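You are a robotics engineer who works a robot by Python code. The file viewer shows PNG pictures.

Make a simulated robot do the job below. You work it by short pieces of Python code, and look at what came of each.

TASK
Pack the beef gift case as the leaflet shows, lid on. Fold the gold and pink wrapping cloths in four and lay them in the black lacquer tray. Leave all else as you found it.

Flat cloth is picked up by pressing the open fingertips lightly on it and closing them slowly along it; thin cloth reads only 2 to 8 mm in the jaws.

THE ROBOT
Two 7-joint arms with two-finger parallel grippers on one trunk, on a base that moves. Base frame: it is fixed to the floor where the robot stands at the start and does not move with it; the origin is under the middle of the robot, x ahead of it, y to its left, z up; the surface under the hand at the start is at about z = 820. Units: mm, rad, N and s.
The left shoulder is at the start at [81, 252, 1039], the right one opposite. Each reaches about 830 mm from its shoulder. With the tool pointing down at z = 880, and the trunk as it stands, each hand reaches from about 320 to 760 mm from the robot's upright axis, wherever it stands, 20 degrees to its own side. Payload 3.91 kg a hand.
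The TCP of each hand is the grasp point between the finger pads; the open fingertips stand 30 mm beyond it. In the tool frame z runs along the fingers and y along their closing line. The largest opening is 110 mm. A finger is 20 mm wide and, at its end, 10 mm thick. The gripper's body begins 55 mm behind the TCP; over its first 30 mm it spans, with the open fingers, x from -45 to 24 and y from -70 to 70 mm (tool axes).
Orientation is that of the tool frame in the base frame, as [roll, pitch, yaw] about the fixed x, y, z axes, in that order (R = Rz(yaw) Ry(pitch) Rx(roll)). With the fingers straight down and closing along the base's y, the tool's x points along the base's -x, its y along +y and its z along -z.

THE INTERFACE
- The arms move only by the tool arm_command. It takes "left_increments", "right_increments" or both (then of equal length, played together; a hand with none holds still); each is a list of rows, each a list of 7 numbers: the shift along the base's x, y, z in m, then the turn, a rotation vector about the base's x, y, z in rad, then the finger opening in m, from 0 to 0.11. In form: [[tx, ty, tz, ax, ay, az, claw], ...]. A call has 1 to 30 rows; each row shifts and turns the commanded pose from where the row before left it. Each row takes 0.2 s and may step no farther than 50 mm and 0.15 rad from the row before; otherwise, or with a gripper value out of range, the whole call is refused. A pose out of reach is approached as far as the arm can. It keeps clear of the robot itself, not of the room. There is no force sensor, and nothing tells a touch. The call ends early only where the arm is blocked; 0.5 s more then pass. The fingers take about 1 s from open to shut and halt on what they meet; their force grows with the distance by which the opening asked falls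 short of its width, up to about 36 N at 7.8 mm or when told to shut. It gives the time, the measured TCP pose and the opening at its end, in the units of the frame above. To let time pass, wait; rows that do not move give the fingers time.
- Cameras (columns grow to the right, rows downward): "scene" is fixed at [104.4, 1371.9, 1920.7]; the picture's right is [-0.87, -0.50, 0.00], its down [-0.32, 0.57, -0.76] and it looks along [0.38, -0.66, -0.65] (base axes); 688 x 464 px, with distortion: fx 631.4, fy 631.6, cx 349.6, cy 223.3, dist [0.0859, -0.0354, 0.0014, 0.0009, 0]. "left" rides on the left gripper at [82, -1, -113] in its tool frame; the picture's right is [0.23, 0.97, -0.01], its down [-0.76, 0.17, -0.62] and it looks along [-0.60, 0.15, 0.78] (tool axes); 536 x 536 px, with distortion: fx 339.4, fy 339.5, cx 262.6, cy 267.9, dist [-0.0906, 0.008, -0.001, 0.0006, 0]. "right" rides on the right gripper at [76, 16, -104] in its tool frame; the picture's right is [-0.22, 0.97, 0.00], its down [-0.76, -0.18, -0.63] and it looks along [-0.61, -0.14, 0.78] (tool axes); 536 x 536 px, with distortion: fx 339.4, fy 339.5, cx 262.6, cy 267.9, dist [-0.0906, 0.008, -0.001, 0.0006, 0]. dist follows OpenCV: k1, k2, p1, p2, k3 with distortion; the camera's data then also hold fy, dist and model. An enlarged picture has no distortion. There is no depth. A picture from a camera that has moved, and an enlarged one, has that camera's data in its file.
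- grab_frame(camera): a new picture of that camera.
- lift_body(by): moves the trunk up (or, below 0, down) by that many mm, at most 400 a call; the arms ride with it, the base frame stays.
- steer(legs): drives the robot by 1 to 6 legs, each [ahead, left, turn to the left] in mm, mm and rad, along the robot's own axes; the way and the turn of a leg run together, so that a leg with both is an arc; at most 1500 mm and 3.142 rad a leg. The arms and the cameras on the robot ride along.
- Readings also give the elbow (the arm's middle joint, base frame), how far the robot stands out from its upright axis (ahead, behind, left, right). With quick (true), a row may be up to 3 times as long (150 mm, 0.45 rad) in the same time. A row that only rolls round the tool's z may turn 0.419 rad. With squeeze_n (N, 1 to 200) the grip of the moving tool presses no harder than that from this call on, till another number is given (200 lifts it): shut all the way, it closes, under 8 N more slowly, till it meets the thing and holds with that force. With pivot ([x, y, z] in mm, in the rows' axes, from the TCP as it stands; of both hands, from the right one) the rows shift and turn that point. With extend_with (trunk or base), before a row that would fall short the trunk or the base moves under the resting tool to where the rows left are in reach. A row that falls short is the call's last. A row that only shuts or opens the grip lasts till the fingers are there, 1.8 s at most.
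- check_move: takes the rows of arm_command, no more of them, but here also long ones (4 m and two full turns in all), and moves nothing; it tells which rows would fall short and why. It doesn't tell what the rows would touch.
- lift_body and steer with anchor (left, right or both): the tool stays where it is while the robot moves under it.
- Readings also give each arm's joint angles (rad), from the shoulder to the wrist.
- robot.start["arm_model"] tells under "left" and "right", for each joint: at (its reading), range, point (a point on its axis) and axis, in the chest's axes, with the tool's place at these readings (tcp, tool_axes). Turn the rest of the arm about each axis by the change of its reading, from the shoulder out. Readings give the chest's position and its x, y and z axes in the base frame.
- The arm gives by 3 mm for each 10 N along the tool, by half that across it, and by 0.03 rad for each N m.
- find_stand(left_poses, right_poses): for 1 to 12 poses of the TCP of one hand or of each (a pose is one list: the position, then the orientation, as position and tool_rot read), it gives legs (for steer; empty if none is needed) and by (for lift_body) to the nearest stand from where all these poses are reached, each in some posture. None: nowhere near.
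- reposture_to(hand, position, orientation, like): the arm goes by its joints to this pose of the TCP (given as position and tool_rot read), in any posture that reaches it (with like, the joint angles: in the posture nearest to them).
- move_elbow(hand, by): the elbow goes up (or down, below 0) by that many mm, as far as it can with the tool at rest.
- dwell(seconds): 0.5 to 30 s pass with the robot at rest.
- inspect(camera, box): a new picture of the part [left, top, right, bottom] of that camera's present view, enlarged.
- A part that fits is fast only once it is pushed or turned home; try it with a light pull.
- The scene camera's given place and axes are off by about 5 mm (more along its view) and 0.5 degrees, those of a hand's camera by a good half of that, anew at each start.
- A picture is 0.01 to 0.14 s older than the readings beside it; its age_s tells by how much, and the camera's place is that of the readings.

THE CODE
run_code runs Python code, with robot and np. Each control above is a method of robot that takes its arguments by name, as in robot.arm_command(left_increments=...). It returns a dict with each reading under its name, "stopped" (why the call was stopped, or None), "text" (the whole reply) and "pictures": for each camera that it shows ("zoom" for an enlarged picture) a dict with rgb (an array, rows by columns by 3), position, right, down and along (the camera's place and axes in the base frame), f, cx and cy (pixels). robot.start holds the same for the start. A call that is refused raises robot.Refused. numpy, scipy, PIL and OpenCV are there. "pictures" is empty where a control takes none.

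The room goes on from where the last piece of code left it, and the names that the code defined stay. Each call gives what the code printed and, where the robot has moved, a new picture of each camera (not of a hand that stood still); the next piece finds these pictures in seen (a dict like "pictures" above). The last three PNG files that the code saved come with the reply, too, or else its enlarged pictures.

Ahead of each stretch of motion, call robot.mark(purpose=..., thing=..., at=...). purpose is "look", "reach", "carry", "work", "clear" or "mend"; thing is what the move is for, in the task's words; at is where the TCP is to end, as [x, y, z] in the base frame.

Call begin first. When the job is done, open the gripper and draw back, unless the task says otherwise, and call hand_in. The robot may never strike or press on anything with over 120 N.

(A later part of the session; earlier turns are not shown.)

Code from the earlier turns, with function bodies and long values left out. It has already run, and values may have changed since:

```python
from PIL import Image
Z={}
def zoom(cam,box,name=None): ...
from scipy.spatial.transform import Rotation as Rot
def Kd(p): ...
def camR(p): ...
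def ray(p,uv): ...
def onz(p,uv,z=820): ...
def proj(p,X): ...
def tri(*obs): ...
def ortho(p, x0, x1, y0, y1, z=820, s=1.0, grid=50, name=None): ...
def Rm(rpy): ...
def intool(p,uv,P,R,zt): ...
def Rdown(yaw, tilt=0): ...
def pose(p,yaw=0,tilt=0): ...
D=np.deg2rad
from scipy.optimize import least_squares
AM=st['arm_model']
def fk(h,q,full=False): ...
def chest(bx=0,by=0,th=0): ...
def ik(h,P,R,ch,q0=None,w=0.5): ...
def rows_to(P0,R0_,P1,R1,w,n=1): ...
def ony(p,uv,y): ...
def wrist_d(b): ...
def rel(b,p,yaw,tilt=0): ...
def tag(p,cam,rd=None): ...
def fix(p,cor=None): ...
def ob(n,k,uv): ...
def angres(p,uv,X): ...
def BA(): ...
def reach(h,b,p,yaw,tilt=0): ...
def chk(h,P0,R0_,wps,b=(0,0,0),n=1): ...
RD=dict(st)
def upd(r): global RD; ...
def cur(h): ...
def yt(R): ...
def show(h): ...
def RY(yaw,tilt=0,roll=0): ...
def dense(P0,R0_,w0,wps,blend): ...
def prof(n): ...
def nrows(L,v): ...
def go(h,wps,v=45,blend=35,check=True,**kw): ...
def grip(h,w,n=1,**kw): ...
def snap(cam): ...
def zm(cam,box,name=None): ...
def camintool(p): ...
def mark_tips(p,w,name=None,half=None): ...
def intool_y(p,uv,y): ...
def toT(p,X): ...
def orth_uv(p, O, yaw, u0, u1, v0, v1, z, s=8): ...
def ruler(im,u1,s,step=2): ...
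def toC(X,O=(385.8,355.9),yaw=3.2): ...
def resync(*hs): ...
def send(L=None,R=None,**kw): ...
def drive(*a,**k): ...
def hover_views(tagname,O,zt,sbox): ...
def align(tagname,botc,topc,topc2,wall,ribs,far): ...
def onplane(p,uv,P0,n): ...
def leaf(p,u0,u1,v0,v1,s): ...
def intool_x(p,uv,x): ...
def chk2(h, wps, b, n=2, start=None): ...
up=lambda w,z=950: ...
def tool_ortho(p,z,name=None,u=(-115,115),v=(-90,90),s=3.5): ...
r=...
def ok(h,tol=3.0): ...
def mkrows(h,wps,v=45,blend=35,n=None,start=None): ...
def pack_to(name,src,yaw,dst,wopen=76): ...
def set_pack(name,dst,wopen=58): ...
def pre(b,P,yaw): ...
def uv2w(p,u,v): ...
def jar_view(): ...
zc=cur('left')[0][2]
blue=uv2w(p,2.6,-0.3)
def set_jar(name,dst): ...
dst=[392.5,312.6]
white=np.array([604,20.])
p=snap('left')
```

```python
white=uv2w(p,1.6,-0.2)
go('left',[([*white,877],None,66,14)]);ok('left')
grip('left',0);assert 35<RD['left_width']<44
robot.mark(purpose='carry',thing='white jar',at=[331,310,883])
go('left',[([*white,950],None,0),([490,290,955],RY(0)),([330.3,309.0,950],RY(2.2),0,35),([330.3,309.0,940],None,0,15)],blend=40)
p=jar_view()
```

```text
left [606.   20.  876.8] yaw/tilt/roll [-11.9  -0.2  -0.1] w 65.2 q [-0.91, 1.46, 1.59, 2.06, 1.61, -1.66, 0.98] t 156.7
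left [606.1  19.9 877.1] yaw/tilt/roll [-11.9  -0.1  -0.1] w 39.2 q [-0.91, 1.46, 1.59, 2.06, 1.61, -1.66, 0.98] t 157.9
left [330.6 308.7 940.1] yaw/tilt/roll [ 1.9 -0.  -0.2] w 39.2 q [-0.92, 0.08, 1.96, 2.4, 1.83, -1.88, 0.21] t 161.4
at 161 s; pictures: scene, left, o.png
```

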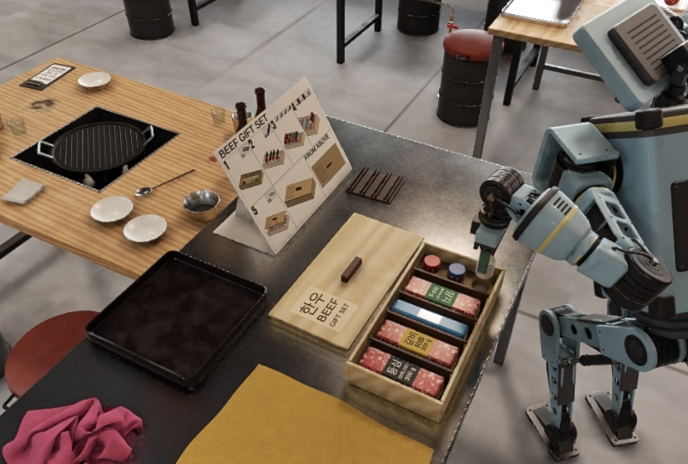

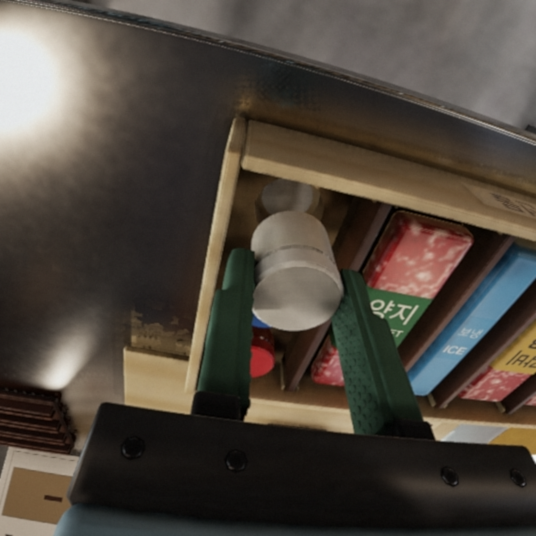

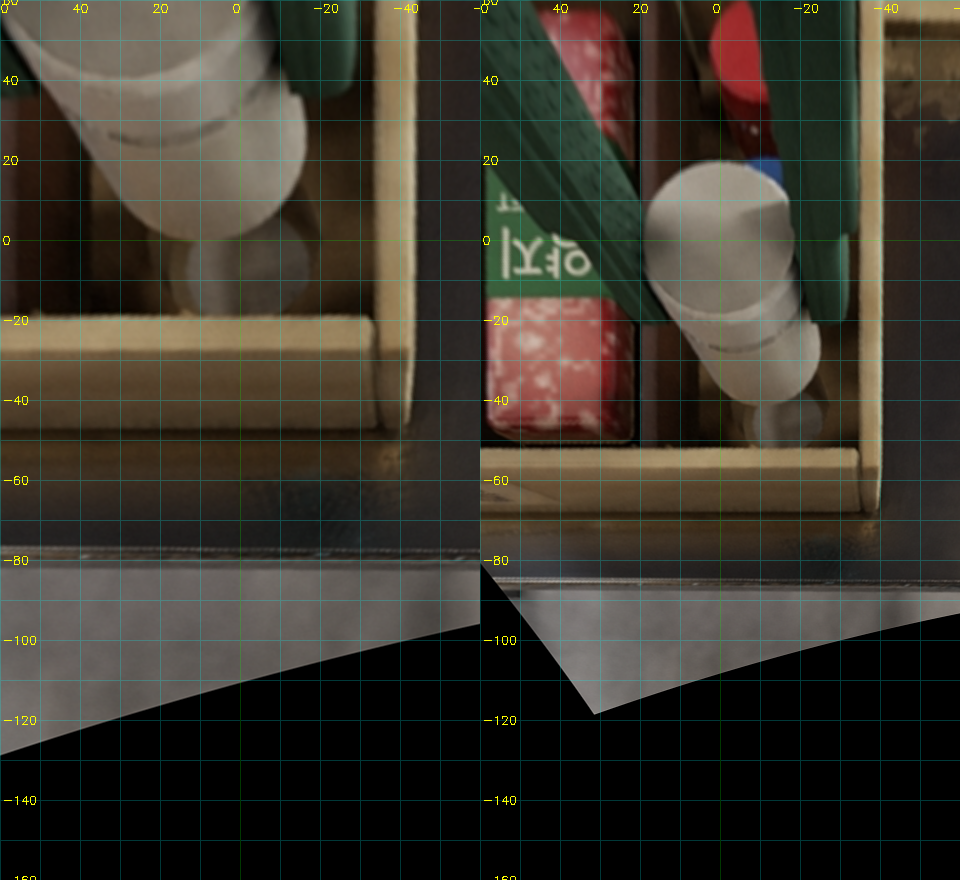

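```python
dst=[330.3,310.4];set_jar('white jar',dst)
z=zm('scene',[260,205,435,360],'lid2')
ortho(fix(z),470,740,200,680,832,2.6,20,'o.png')
zz=zm('scene',[325,245,385,290],'lid3');Image.fromarray(zz['rgb']).save('o2.png')
zz=zm('scene',[262,300,362,360],'lid4');Image.fromarray(zz['rgb']).save('o3.png')
```

```text
left [331.1 310.8 893.4] yaw/tilt/roll [ 2.   0.1 -0.2] w 39.2 q [-0.9, 0.04, 1.78, 2.43, 1.68, -1.77, 0.17] t 163.1
left [330.9 310.8 883.5] yaw/tilt/roll [ 2.   0.2 -0.1] w 39.2 q [-0.89, 0.03, 1.75, 2.44, 1.65, -1.76, 0.16] t 163.9
left [330.7 310.9 884.3] yaw/tilt/roll [ 2.   0.1 -0.2] w 45.4 q [-0.89, 0.03, 1.75, 2.44, 1.65, -1.76, 0.16] t 164.6
at 165 s; pictures: scene, left, o.png, o2.png, o3.png
```

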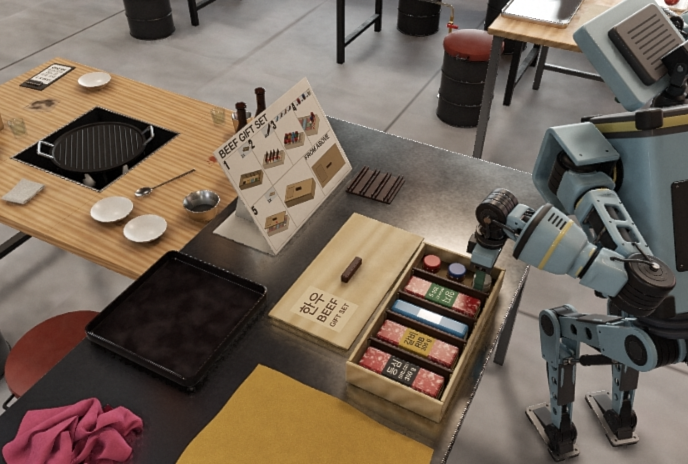

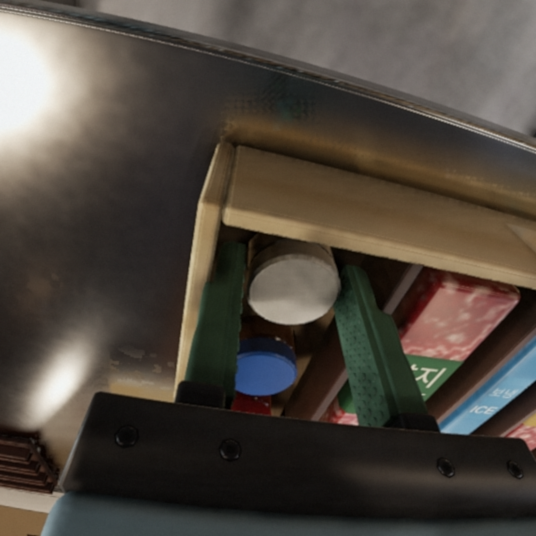

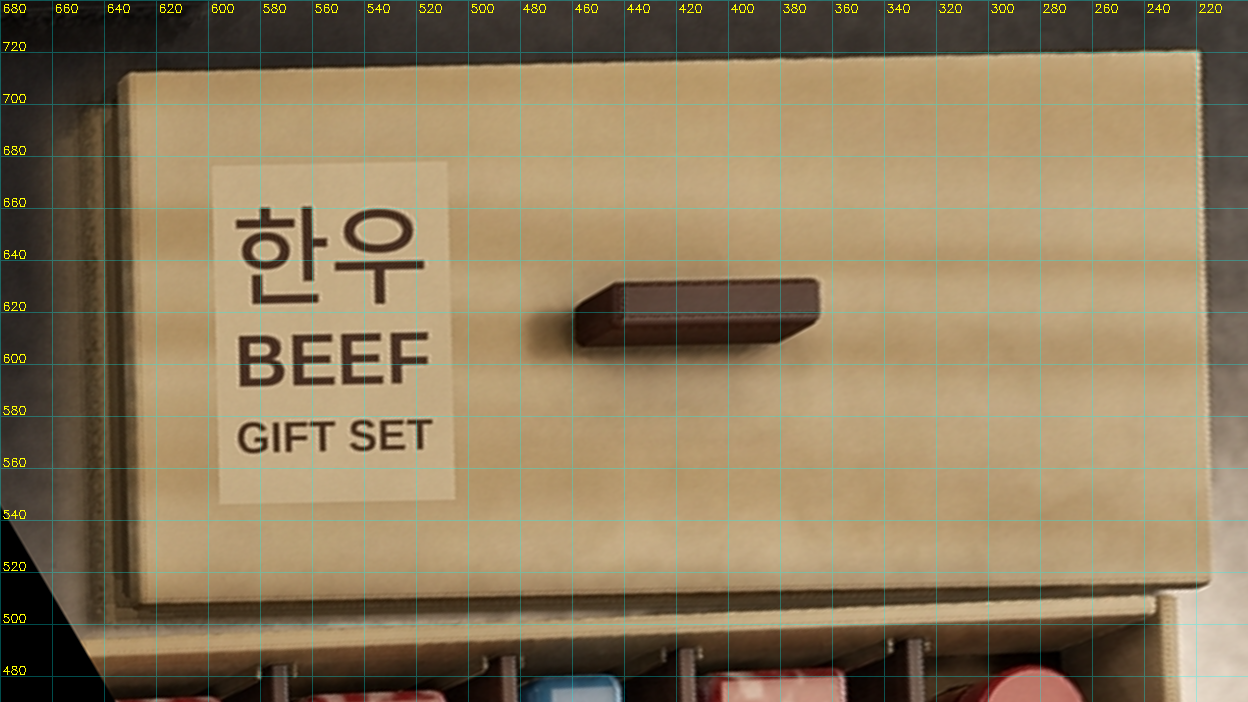

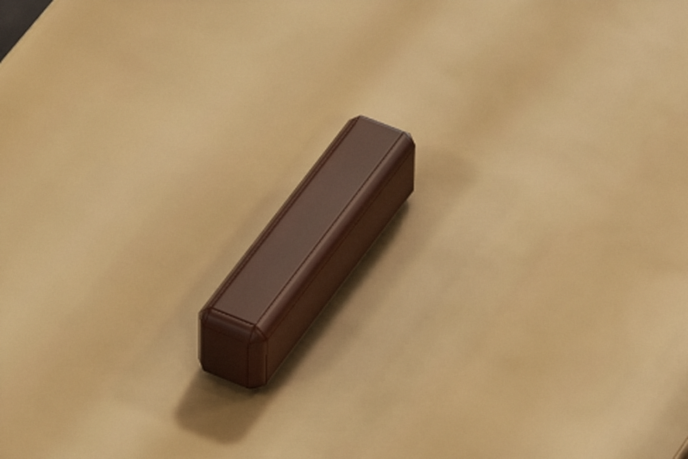

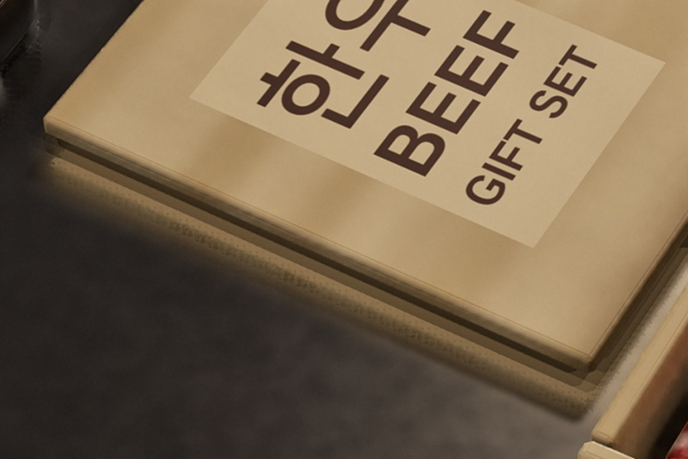

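```python
robot.mark(purpose='reach',thing='lid',at=[617,419,863])
go('left',[([*dst,910],None,45,16),([*dst,945],None,45),([470,370,950],RY(-35),45),([617,419,935],RY(-88.9),45),([617,419,900],None,45,20)],blend=25)
p=snap('left');print(camintool(p))
Image.fromarray(np.hstack([tool_ortho(p,831,u=(-110,130),v=(-130,130),s=2.8),tool_ortho(p,848,u=(-110,130),v=(-50,50),s=2.8)])).save('o.png')
z=zm('scene',[340,235,520,425],'cs3');ortho(fix(z),260,520,250,710,878,2.6,20,'o2.png');
```

```text
left [617.3 419.1 900.3] yaw/tilt/roll [-89.2   0.1  -0.1] w 45.4 q [-0.9, 0.95, 1.73, 1.36, 1.48, -1.78, -1.6] t 168.8
(array([ 96.1, -37.5, -95.3]), array([-37.7,  -0.2,  76.9]))
at 169 s; pictures: scene, left, o.png, o2.png
```

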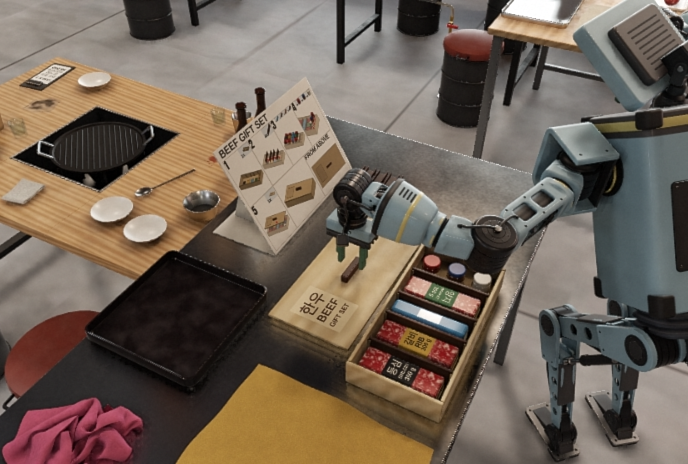

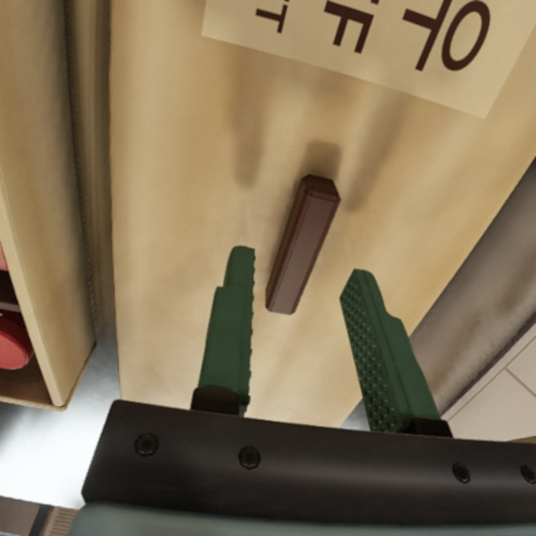

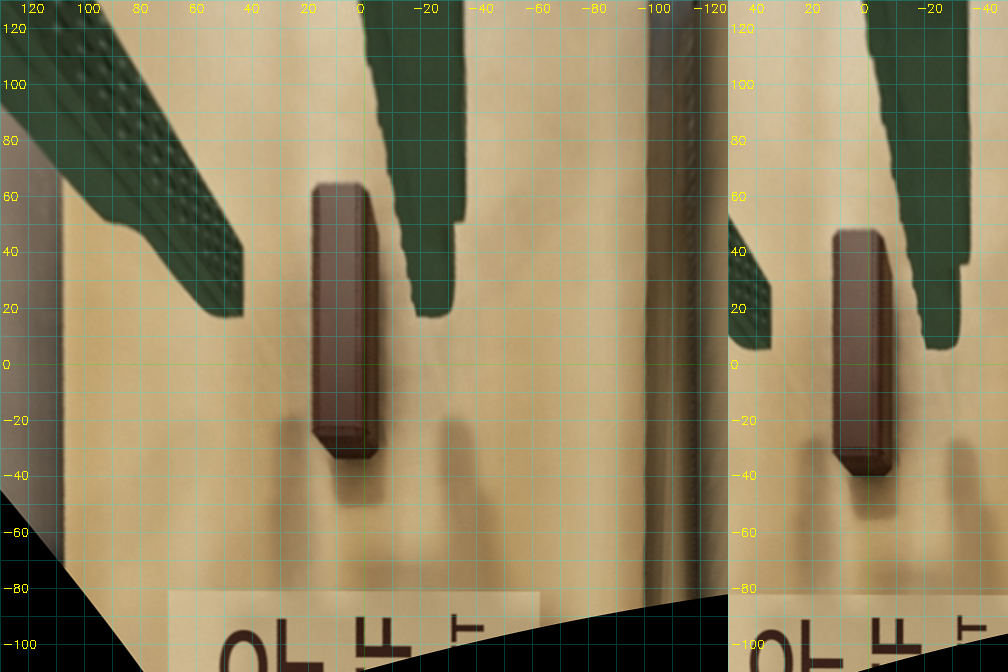

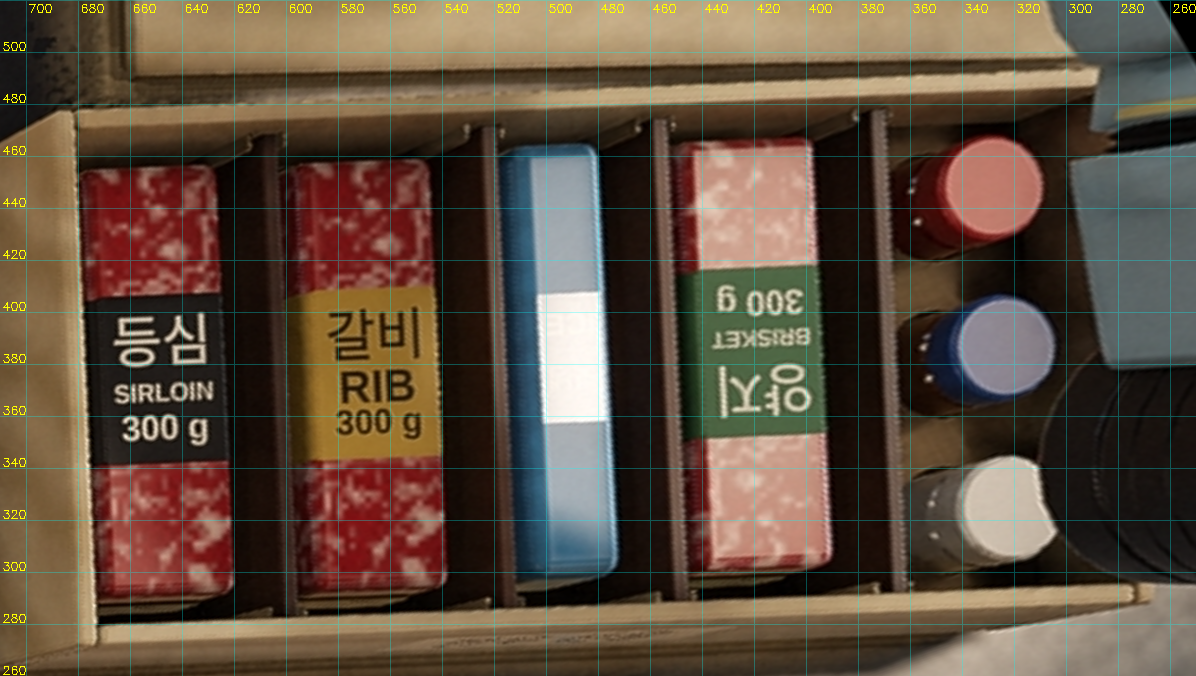

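```python
hd=uv2w(p,5.5,3.7);print(hd)
go('left',[([*hd,886],RY(-89.2),40,10),([*hd,864.5],None,40,10)],blend=3);ok('left')
grip('left',0);assert 12<RD['left_width']<20
robot.mark(purpose='carry',thing='lid',at=[390,472,919])
go('left',[([*hd,900],None,0,16),([*hd,955],None,0,28),([390,472,955],RY(-87.7),0,32),([390,472,936],None,0,10)],blend=22)
p=snap('left')
zm('scene',[340,345,454,421],'k1');zm('scene',[400,232,514,308],'k2');zm('scene',[335,225,520,430],'k3');
```

```text
[621.1 413.7]
left [621.7 413.8 865.8] yaw/tilt/roll [-89.1   0.1  -0. ] w 40.3 q [-0.85, 0.94, 1.62, 1.38, 1.47, -1.7, -1.58] t 170.0
left [621.3 413.6 865.9] yaw/tilt/roll [-89.2  -0.    0.1] w 17.6 q [-0.85, 0.94, 1.62, 1.38, 1.47, -1.7, -1.58] t 170.8
left [390.  472.4 935.5] yaw/tilt/roll [-87.9  -0.1   0. ] w 17.6 q [-0.95, 0.33, 1.85, 1.75, 1.59, -1.86, -1.79] t 174.2
at 174 s; pictures: scene, left, 479_zoom.png, 480_zoom.png, 481_zoom.png
```

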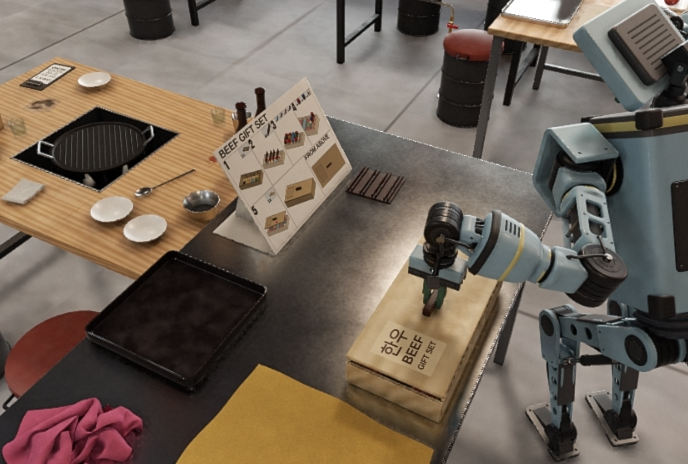

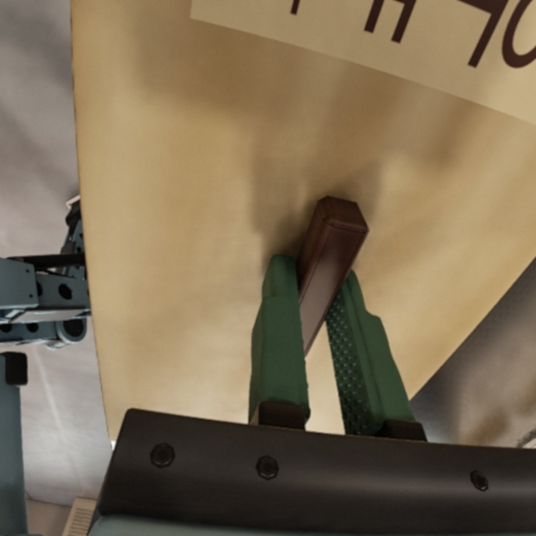

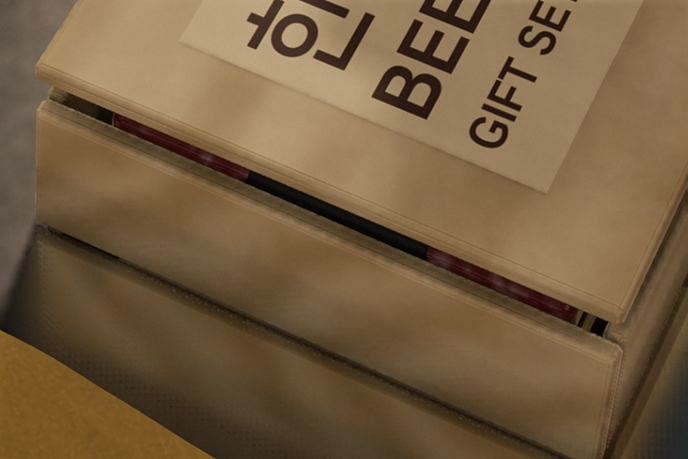

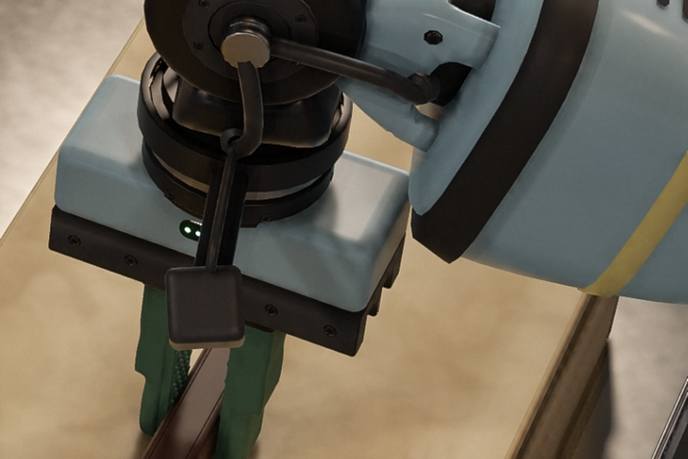

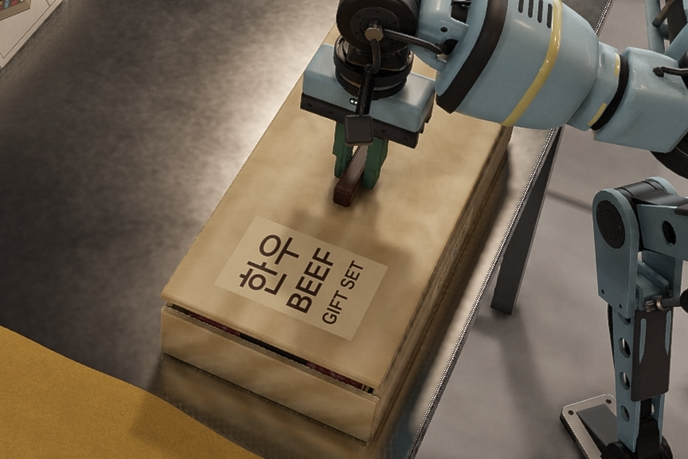

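```python
zm('scene',[365,295,455,385],'k4');
z=zm('scene',[340,345,378,371],'k5');z=zm('scene',[425,385,463,411],'k6')
```

```text
at 174 s; pictures: 483_zoom.png, 484_zoom.png, 485_zoom.png
```

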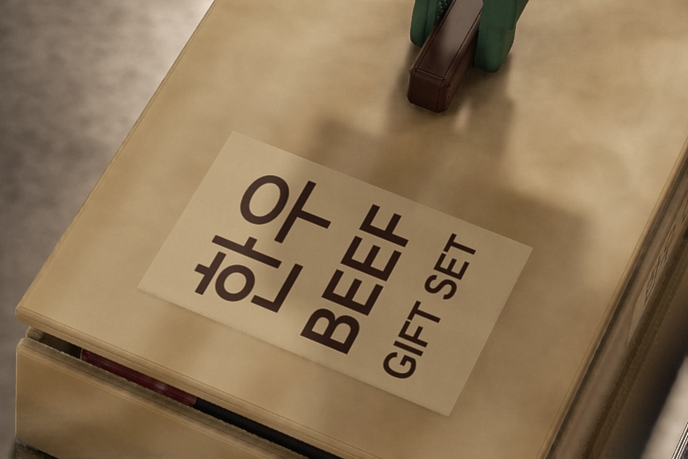

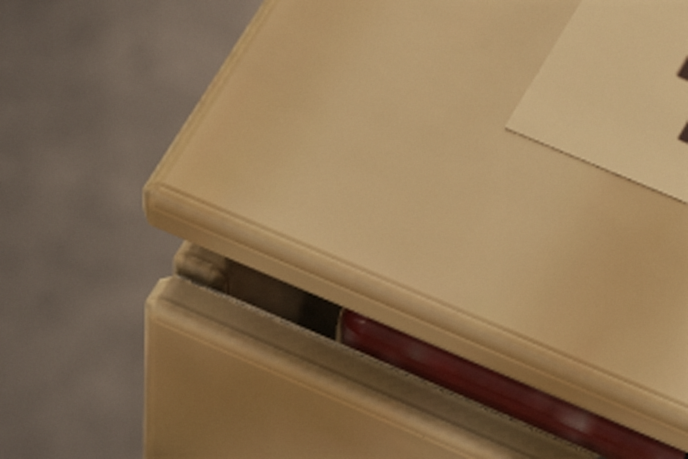

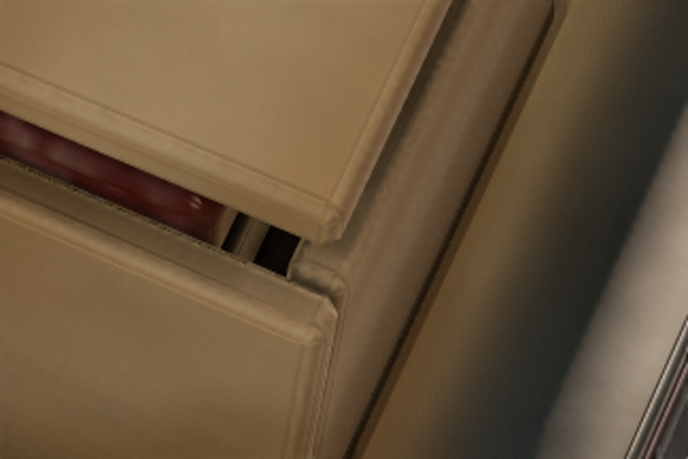

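```python
l4,l3=fix(Z['lid4']),fix(Z['lid3']);k4,k5,k6=fix(Z['k4']),fix(Z['k5']),fix(Z['k6'])
zt=830.5
M=np.array([onz(l4,(49,117),zt),onz(l4,(588,359),zt),onz(l4,(190,96),zt),onz(l4,(536,248),zt),onz(l4,(666,63),zt),onz(l3,(255,390),zt)])
ob_=[(k5,(157,186)),(k6,(330,203)),(k4,(137,289)),(k4,(449,417)),(k4,(533,247)),(k4,(440,113))]
C0=np.array([615.3,420.6,zt])
def f(x):
    X=(M-C0)@Rot.from_rotvec(x[3:]).as_matrix().T+x[:3]
    return np.r_[np.concatenate([(proj(p_,X[i])[0]-u)*3400/p_['f'] for i,(p_,u) in enumerate(ob_)]),(x[2]-zt-69.6)/.5,x[3]/D(.6),x[4]/D(.3)]
s=least_squares(f,[384,479,900,0,0,0.03],x_scale=[1,1,1,.01,.01,.01]);x=s.x;print(x[:3],np.round(np.rad2deg(x[3:]),2).tolist(),s.fun)
X=(M-C0)@Rot.from_rotvec(x[3:]).as_matrix().T+x[:3];print('lid corners',X[:2])
A,B=onz(k5,(160,300),878),onz(k6,(318,328),878);print('case corners',A,B,np.rad2deg(np.arctan2(*(A-B)[[1,0]])),np.rad2deg(np.arctan2(*(X[0]-X[1])[[1,0]])))
cs=fix(Z['cs2']);print('case ll corner',onz(cs,(524,88),878))
print('lid on table thickness',onz(l4,(44,135),824),onz(l4,(45,120),829))
```

```text
[385.2 476.2 900.3] [0.07, 0.46, 1.35] [ 1.6  1.1 -1.1  1.5  0.7 -2.3  0.9 -1.3 -0.6  0.7 -1.6  0.5  0.5  0.1  1.5]
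lid corners [[476.1 685.5 899.8]
 [274.3 676.9 901.5]]
case corners [475.4 686.5 878. ] [272.3 677.6 878. ] 2.5102961693078507 2.4520903653087585
case ll corner [288.5 275.2 878. ]
lid on table thickness [711.7 630.5 824. ] [712.4 628.4 829. ]
at 174 s; pictures: none, as the robot has not moved
```

```python
go('left',[([388.7,473.0,932],RY(-87.65),0,4),([388.7,473.0,918.5],None,0,5)],blend=1)
zm('scene',[340,345,378,371],'k7');zm('scene',[425,385,463,411],'k8');zm('scene',[335,225,520,430],'k9');
```

```text
left [389.5 473.5 919.9] yaw/tilt/roll [-87.9  -0.1   0.2] w 17.6 q [-0.92, 0.32, 1.82, 1.76, 1.57, -1.84, -1.8] t 175.3
at 175 s; pictures: scene, left, 488_zoom.png, 489_zoom.png, 490_zoom.png
```

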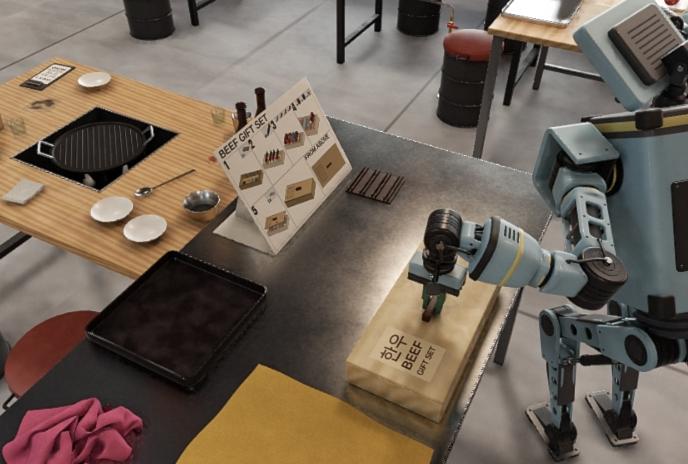

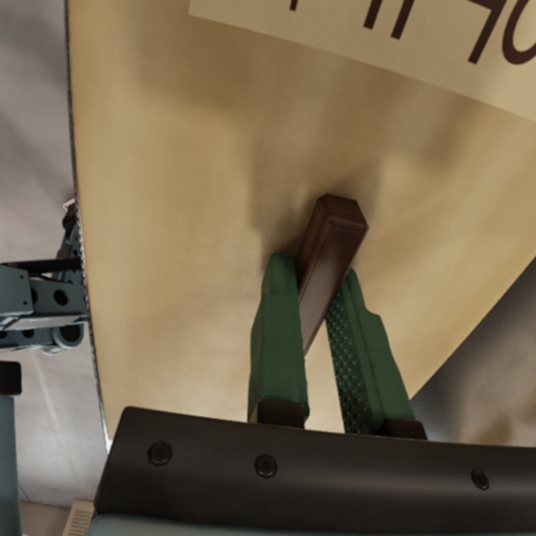

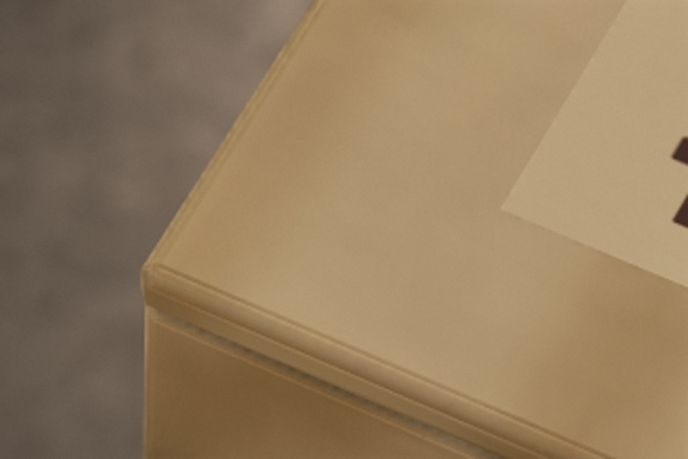

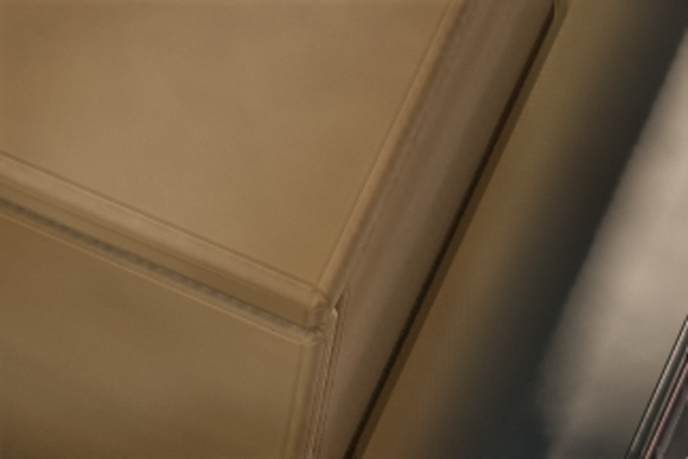

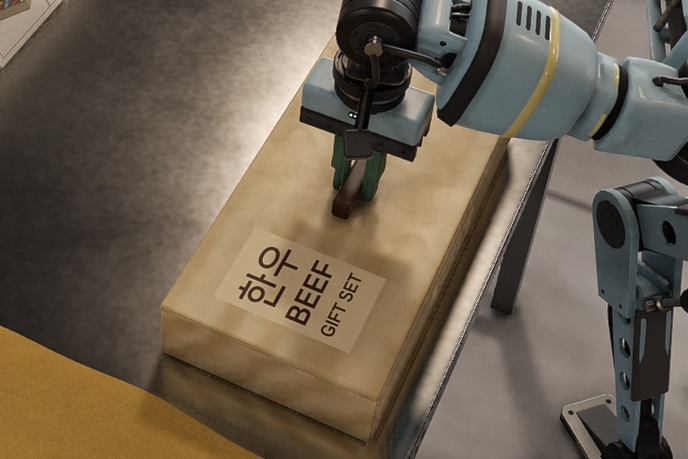

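```python
robot.mark(purpose='work',thing='lid',at=[389,473,919])
go('left',[([388.9,473.2,911],None,0,4)])
zm('scene',[425,385,463,411],'k10')
go('left',[([388.9,473.2,922.5],None,0,5)])
zm('scene',[425,385,463,411],'k11');
```

```text
left [389.5 473.4 919.9] yaw/tilt/roll [-87.9  -0.1   0.3] w 17.6 q [-0.92, 0.32, 1.81, 1.76, 1.56, -1.83, -1.8] t 175.9
left [388.5 473.8 922.9] yaw/tilt/roll [-88.1   0.1  -0. ] w 17.6 q [-0.93, 0.32, 1.82, 1.76, 1.57, -1.84, -1.8] t 177.5
at 177 s; pictures: scene, left, 494_zoom.png, 497_zoom.png
```

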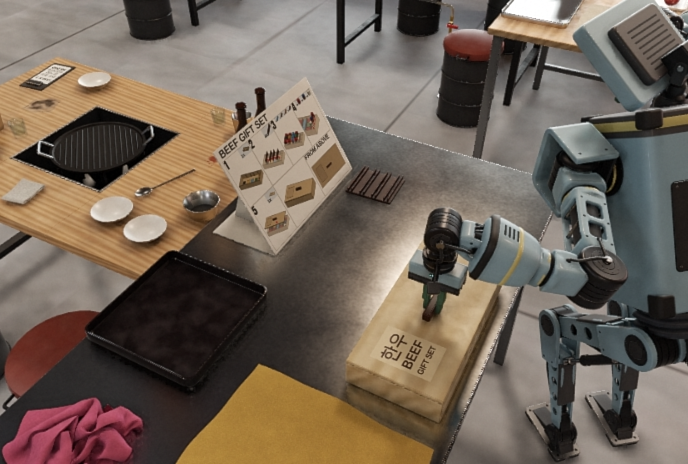

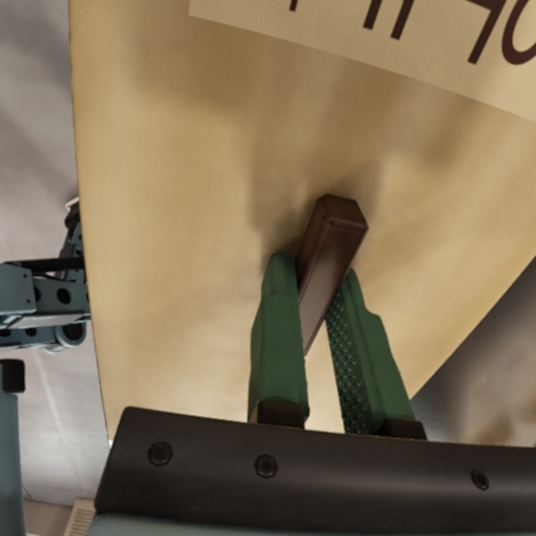

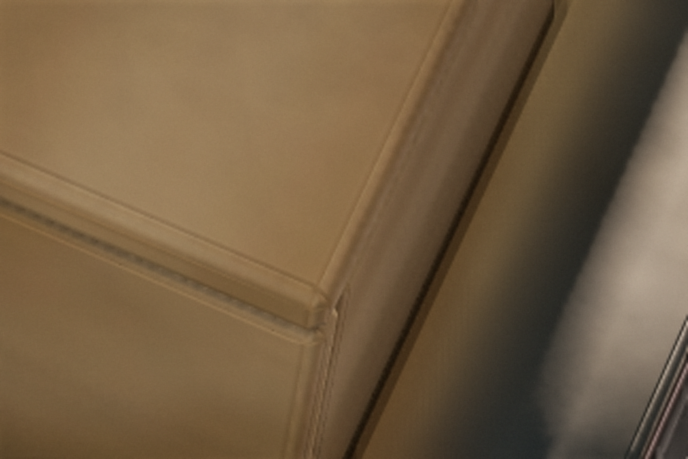

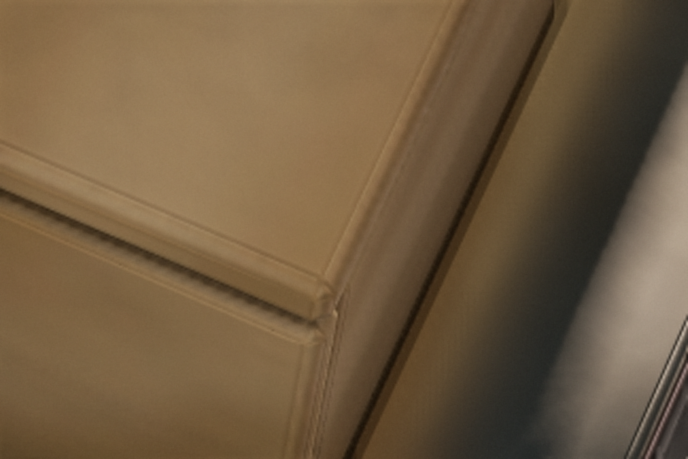

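```python
go('left',[([388.5,473.4,915],None,0,4)])
robot.mark(purpose='clear',thing='lid',at=[400,473,1000])
go('left',[([388.5,473.4,921],None,40)],v=10)
z=zm('scene',[0,340,180,464],'pink0');z=zm('scene',[70,240,280,400],'tray')
ortho(fix(snap('scene')),200,1100,520,1200,819,1.2,50,'o.png');
Image.fromarray(Z['pink0']['rgb']).save('o2.png')
```

```text
left [388.6 474.  919.9] yaw/tilt/roll [-88.   -0.1   0.3] w 17.6 q [-0.93, 0.32, 1.81, 1.76, 1.57, -1.83, -1.8] t 178.1
left [388.4 474.1 920.8] yaw/tilt/roll [-88.    0.1  -0.2] w 39.5 q [-0.93, 0.32, 1.82, 1.76, 1.57, -1.84, -1.8] t 179.5
at 180 s; pictures: scene, left, o.png, o2.png
```

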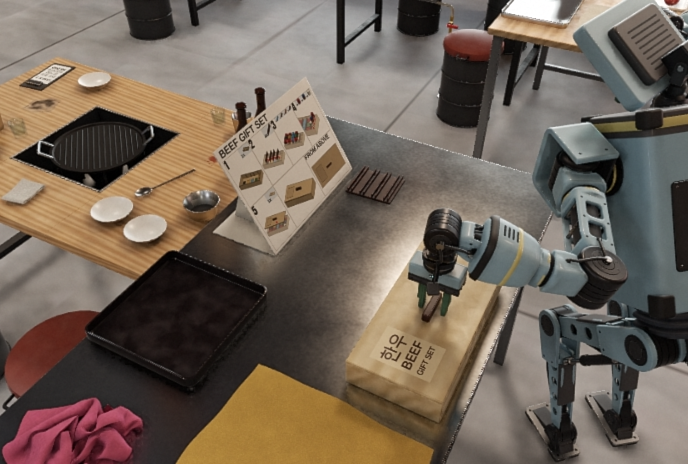

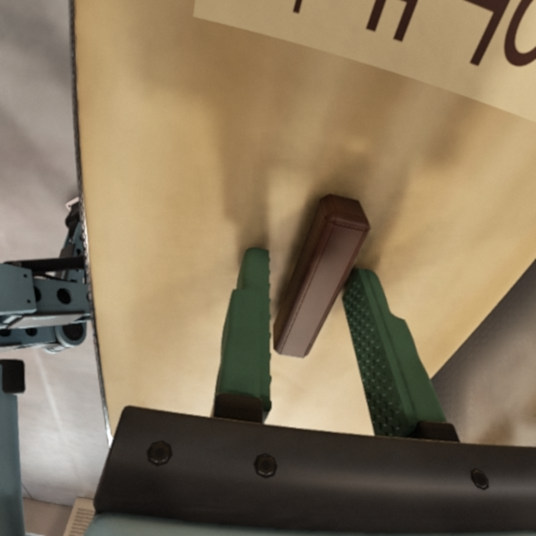

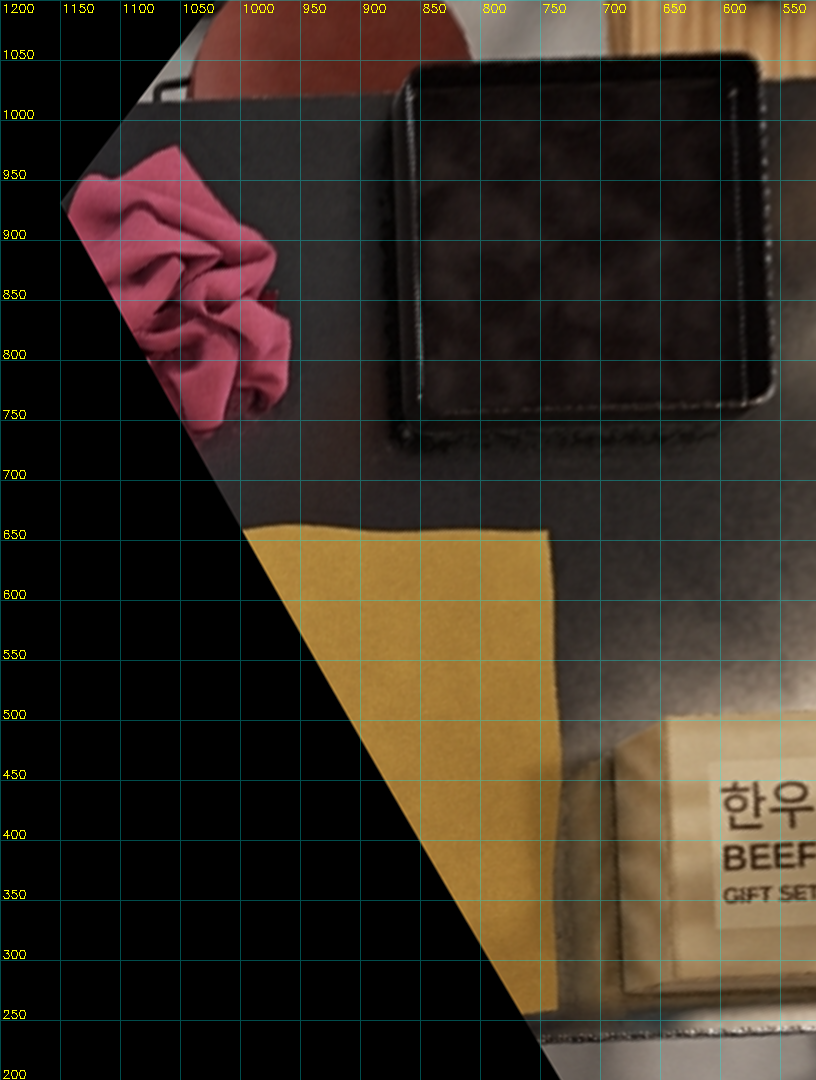

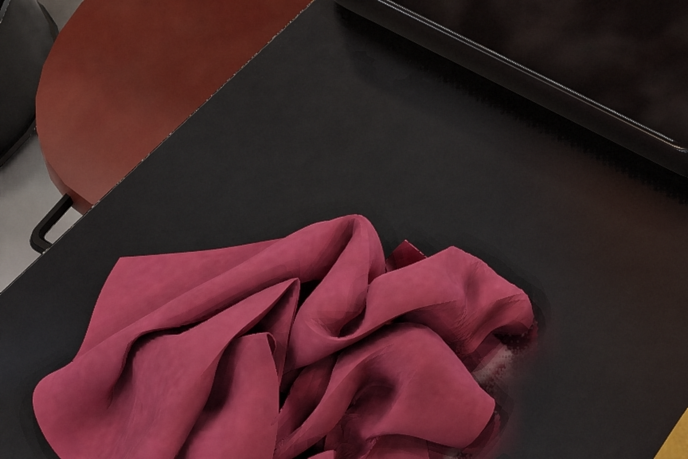

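```python
def ik2(h,P,R,ch,q0,ez=None,w=0.3):
    cp,cR=ch;Pc=(np.array(P,float)-cp)@cR;Rc=cR.T@R;rg=np.array(AM[h]['range']);q0=np.clip(np.array(q0,float),rg[:,0]+.021,rg[:,1]-.021)
    def f(q):
        p,r,pts=fk(h,q,True);e=[] if ez is None else [0.05*((cR@pts[3]+cp)[2]-ez)]
        return np.r_[p-Pc,200*Rot.from_matrix(r@Rc.T).as_rotvec(),w*(q-q0),e]
    s=least_squares(f,q0,bounds=(rg[:,0]+.02,rg[:,1]-.02),max_nfev=80)
    return s.x,np.linalg.norm(s.fun[:6]),cR@fk(h,s.x,True)[2][3]+cp
ch=chest(0,0,0)
for h,sg,q0 in (('left',1,[2.25,0.8,-1.4,2.0,1.8,-1.7,0]),('right',-1,[2.25,0.8,-1.2,2.0,1.8,-1.7,0])):
    q=q0
    for P,yaw in (([360,180,1000],90),([330,180,850],90),([500,180,990],90),([690,180,855],90)):
        for ez in (1080,1180):
            q,e,E=ik2(h,[P[0],sg*P[1],P[2]],RY(-sg*yaw),ch,q,ez);print(h,P,np.round(q,2).tolist(),round(e,1),E)
```

```text
left [360, 180, 1000] [2.27, 0.78, -1.14, 2.27, 1.98, -1.9, 0.0] 0.0 [ 333.2  467.1 1080.1]
left [360, 180, 1000] [2.79, 0.83, -1.72, 2.27, 2.1, -1.56, -0.17] 0.0 [ 282.1  478.4 1179.7]
left [330, 180, 850] [2.36, 0.86, -1.77, 2.49, 1.61, -1.44, 0.05] 1.7 [ 316.8  484.9 1080.1]
left [330, 180, 850] [2.78, 0.72, -2.23, 2.49, 1.71, -1.09, 0.01] 1.7 [ 307.1  453.3 1179.8]
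left [500, 180, 990] [2.28, 0.67, -1.3, 1.79, 1.74, -1.88, -0.41] 0.0 [ 357.4  434.8 1080.4]
left [500, 180, 990] [2.72, 0.66, -1.88, 1.79, 2.01, -1.53, -0.52] 0.0 [ 323.6  433.2 1179.7]
left [690, 180, 855] [2.32, 0.23, -1.99, 0.79, 1.95, -1.42, -1.07] 0.0 [ 408.7  301.8 1080. ]
left [690, 180, 855] [2.48, 0.1, -2.55, 0.8, 2.51, -1.24, -1.21] 0.3 [ 404.   267.9 1122. ]
right [360, 180, 1000] [2.27, 0.78, -1.14, 2.27, 1.98, -1.9, 0.0] 0.0 [ 333.1 -467.1 1080. ]
right [360, 180, 1000] [2.79, 0.83, -1.72, 2.27, 2.1, -1.55, -0.17] 0.0 [ 282.  -478.4 1179.7]
right [330, 180, 850] [2.36, 0.86, -1.77, 2.49, 1.61, -1.44, 0.05] 1.8 [ 316.8 -484.9 1079.9]
right [330, 180, 850] [2.78, 0.72, -2.23, 2.49, 1.71, -1.09, 0.01] 1.8 [ 307.2 -453.4 1179.7]
right [500, 180, 990] [2.28, 0.67, -1.3, 1.79, 1.75, -1.88, -0.41] 0.0 [ 357.4 -434.9 1080.4]
right [500, 180, 990] [2.72, 0.66, -1.88, 1.79, 2.01, -1.53, -0.52] 0.0 [ 323.6 -433.2 1179.7]
right [690, 180, 855] [2.32, 0.23, -1.99, 0.79, 1.95, -1.42, -1.07] 0.0 [ 408.6 -301.9 1080. ]
right [690, 180, 855] [2.48, 0.1, -2.55, 0.8, 2.51, -1.24, -1.21] 0.3 [ 404.  -268.  1122.1]
at 180 s; pictures: none, as the robot has not moved
```

```python
def base_now():
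    b=RD['robot x, y, heading'];return b[0],b[1],np.rad2deg(b[2])
def chest_now(): return np.array(RD['chest position']),np.array(RD['chest axes']).T
def r2w(P,yaw):
    b=base_now();return Rot.from_euler('z',D(b[2])).as_matrix()@np.array(P,float)+[b[0],b[1],0],yaw+b[2]
ch=chest_now()
LIKE=[2.45,0.78,-1.4,2.1,1.95,-1.75,-0.15]
for h,sg,qs in (('left',1,[-0.88,1.5,1.85,2.0,1.75,-1.9,-0.3]),('right',-1,RD['right_joint angles'])):
    P,y=r2w([390,sg*190,1000],-sg*90);q1,e,E=ik2(h,P,RY(y),ch,LIKE);print(h,P,y,np.round(q1,2).tolist(),e)
    if h=='left': qs,e,E=ik2(h,[590,30,1000],RY(-95),ch,qs);print(np.round(qs,2).tolist(),e)
    for t in np.linspace(0,1,9):
        p_,r_,pts=fk(h,np.array(qs)*(1-t)+q1*t,True);print('  ',ch[1]@p_+ch[0],ch[1]@pts[3]+ch[0],(ch[1]@r_)[:,2])
```

```text
left [ 403.4 -214.3 1000. ] -136.35228562608359 [2.45, 0.84, -1.4, 2.16, 1.96, -1.78, -0.19] 4.3078696472003676e-05
[-1.13, 1.5, 2.2, 2.02, 1.8, -1.99, -0.42] 1.6419535702029044
   [589.9  30.1 999.2] [ 471.2  283.8 1056.7] [ 0. -0. -1.]
   [584.   48.3 985. ] [ 453.2  302.  1038. ] [-0.  -0.1 -1. ]
   [573.8  44.2 958.5] [444.9 306.1 999.5] [-0.1 -0.2 -1. ]
   [558.6   8.1 933.5] [453.  287.3 954.8] [-0.2 -0.3 -0.9]
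   [535.  -54.2 925.3] [477.7 244.  922.3] [-0.3 -0.4 -0.9]
   [ 499.2 -123.7  938.7] [512.3 183.4 918.8] [-0.4 -0.3 -0.9]
   [ 454.6 -179.3  963.5] [544.8 119.6 953.2] [-0.4 -0.3 -0.9]
   [ 416.1 -209.7  985. ] [ 562.    68.8 1023.1] [-0.2 -0.1 -1. ]
   [ 403.4 -214.3 1000. ] [ 553.8   44.7 1115.7] [-0.  0. -1.]
right [ 128.4 -476.5 1000. ] 43.6477143739164 [2.45, 0.83, -1.4, 2.17, 1.97, -1.77, -0.17] 3.842996808352425e-05
   [ 176.6 -452.3 1028.4] [ -48.  -615.1 1080.7] [ 0.  0. -1.]
   [ 181.2 -351.  1056.9] [ -58.4 -617.  1086.5] [ 0.1  0.6 -0.8]
   [ 190.2 -285.4 1136. ] [ -68.9 -618.4 1091.9] [ 0.1  0.9 -0.4]
   [ 226.  -282.6 1222.3] [ -79.6 -619.5 1097. ] [0.3 0.9 0.1]
   [ 282.9 -335.2 1261.7] [ -90.4 -620.3 1101.8] [0.7 0.7 0.3]
   [ 327.6 -408.2 1225.9] [-101.4 -620.8 1106.1] [0.9 0.3 0.1]
   [ 320.9 -462.6 1133.9] [-112.4 -620.9 1110. ] [ 0.9  0.  -0.3]
   [ 247.2 -481.  1040.4] [-123.6 -620.7 1113.5] [ 0.6 -0.  -0.8]
   [ 128.4 -476.6 1000. ] [-134.8 -620.1 1116.6] [-0. -0. -1.]
at 180 s; pictures: none, as the robot has not moved
```

```python
P,y=r2w([390,190,1000],-90);q1,e,E=ik2('left',P,RY(y),ch,LIKE)
for Pr,yr in (([430,330,1000],-60),([430,260,1000],-70)):
    Ps,ys=r2w(Pr,yr);qs,e,E=ik2('left',Ps,RY(ys),ch,[-0.9,2.1,1.8,2.0,1.8,-1.85,0]);print(Ps,ys,np.round(qs,2).tolist(),e)
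    for t in np.linspace(0,1,9):
        p_,r_,pts=fk('left',np.array(qs)*(1-t)+q1*t,True);print('  ',ch[1]@p_+ch[0],ch[1]@pts[3]+ch[0],(ch[1]@r_)[:,2])
```

```text
[ 532.3 -146.6 1000. ] -106.3522856260836 [-0.82, 2.0, 1.86, 2.01, 1.83, -1.93, -0.12] 8.347911082478489e-05
   [ 532.3 -146.6 1000. ] [ 550.   139.  1074.5] [-0.  0. -1.]
   [ 559.   -89.8 1016.6] [ 525.4  194.4 1102.8] [ 0.1  0.  -1. ]
   [ 570.8  -40.2 1012. ] [ 500.   242.5 1091.3] [ 0. -0. -1.]
   [567.4 -21.4 988.9] [ 486.8  266.3 1051.2] [-0.1 -0.1 -1. ]
   [551.1 -44.2 964.4] [ 492.8  256.1 1004.1] [-0.2 -0.2 -1. ]
   [521.1 -97.6 956.4] [515.4 213.5 975. ] [-0.3 -0.3 -0.9]
   [ 478.  -156.3  967.6] [543.3 151.3 982.5] [-0.3 -0.2 -0.9]
   [ 432.  -198.1  985.6] [ 560.9   88.7 1032.4] [-0.2 -0.1 -1. ]
   [ 403.4 -214.3 1000. ] [ 553.8   44.7 1115.7] [-0.  0. -1.]
[ 481.6 -194.9 1000. ] -116.3522856260836 [-0.82, 2.17, 1.86, 2.04, 1.86, -1.9, -0.09] 5.960086489707405e-05
   [ 481.6 -194.9 1000. ] [ 558.6   84.  1082.7] [-0.  0. -1.]
   [ 528.2 -132.1 1023.1] [ 535.7  152.8 1127.2] [ 0.1  0.1 -1. ]
   [ 555.6  -67.6 1027.5] [ 507.   218.3 1125.2] [ 0.1  0.  -1. ]
   [ 561.6  -30.  1007.6] [ 488.5  259.4 1085.6] [ 0.  -0.1 -1. ]
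   [550.8 -38.2 978.6] [ 490.2  262.3 1031.4] [-0.1 -0.2 -1. ]
   [524.6 -85.9 963.1] [511.3 226.1 991.3] [-0.2 -0.3 -0.9]
   [ 483.1 -146.8  969.1] [540.4 163.4 988.9] [-0.3 -0.2 -0.9]
   [ 435.5 -193.6  985.6] [ 560.1   95.7 1033.2] [-0.2 -0.1 -1. ]
   [ 403.4 -214.3 1000. ] [ 553.8   44.7 1115.7] [-0.  0. -1.]
at 180 s; pictures: none, as the robot has not moved
```

```python
robot.mark(purpose='clear',thing='lid',at=[532,-147,1010])
Ps,ys=r2w([440,330,1010],-60)
go('left',[([388.5,473.4,960],None,40,20),([400,465,985],None,40),([560,250,1000],RY(-92),40),(Ps,RY(ys),40)],blend=60)
zm('scene',[335,225,520,430],'lid_done')
robot.mark(purpose='reach',thing='gold cloth',at=[280,1110,850])
def legs_to(pts):
    bx,by,bt=RD['robot x, y, heading'];out=[]
    for x,y,th in pts:
        t=D(th)-bt;d=Rot.from_euler('z',-bt).as_matrix()[:2,:2]@np.array([x-bx,y-by])
        s,c=(np.sin(t)/t,(1-np.cos(t))/t) if abs(t)>1e-4 else (1,0)
        a=np.linalg.solve([[s,-c],[c,s]],d);out.append([float(a[0]),float(a[1]),float(t)]);bx,by,bt=x,y,D(th)
    return out
r=upd(robot.steer(legs=legs_to([(-60,250,0),(-85,937,0)])));resync();print(r['text'])
```

```text
Traceback (most recent call last):
  File "code92", line 4, in <module>
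    go('left',[([388.5,473.4,960],None,40,20),([400,465,985],None,40),([560,250,1000],RY(-92),40),(Ps,RY(ys),40)],blend=60)
    ~~^^^^^^^^^^^^^^^^^^^^^^^^^^^^^^^^^^^^^^^^^^^^^^^^^^^^^^^^^^^^^^^^^^^^^^^^^^^^^^^^^^^^^^^^^^^^^^^^^^^^^^^^^^^^^^^^^^^^^
  File "code22", line 63, in go
    if 'every row' not in t: raise RuntimeError(t)
                             ^^^^^^^^^^^^^^^^^^^^^
RuntimeError: left hand would fall short: row 16 (row 16: joint 1, 6 at its end (1 is at the shoulder); short by 34.0 mm and 0.017 rad; another posture of the arm reaches the last pose; with extend_with the robot looks for a place from which the rows are in reach)
at 180 s; pictures: scene
```

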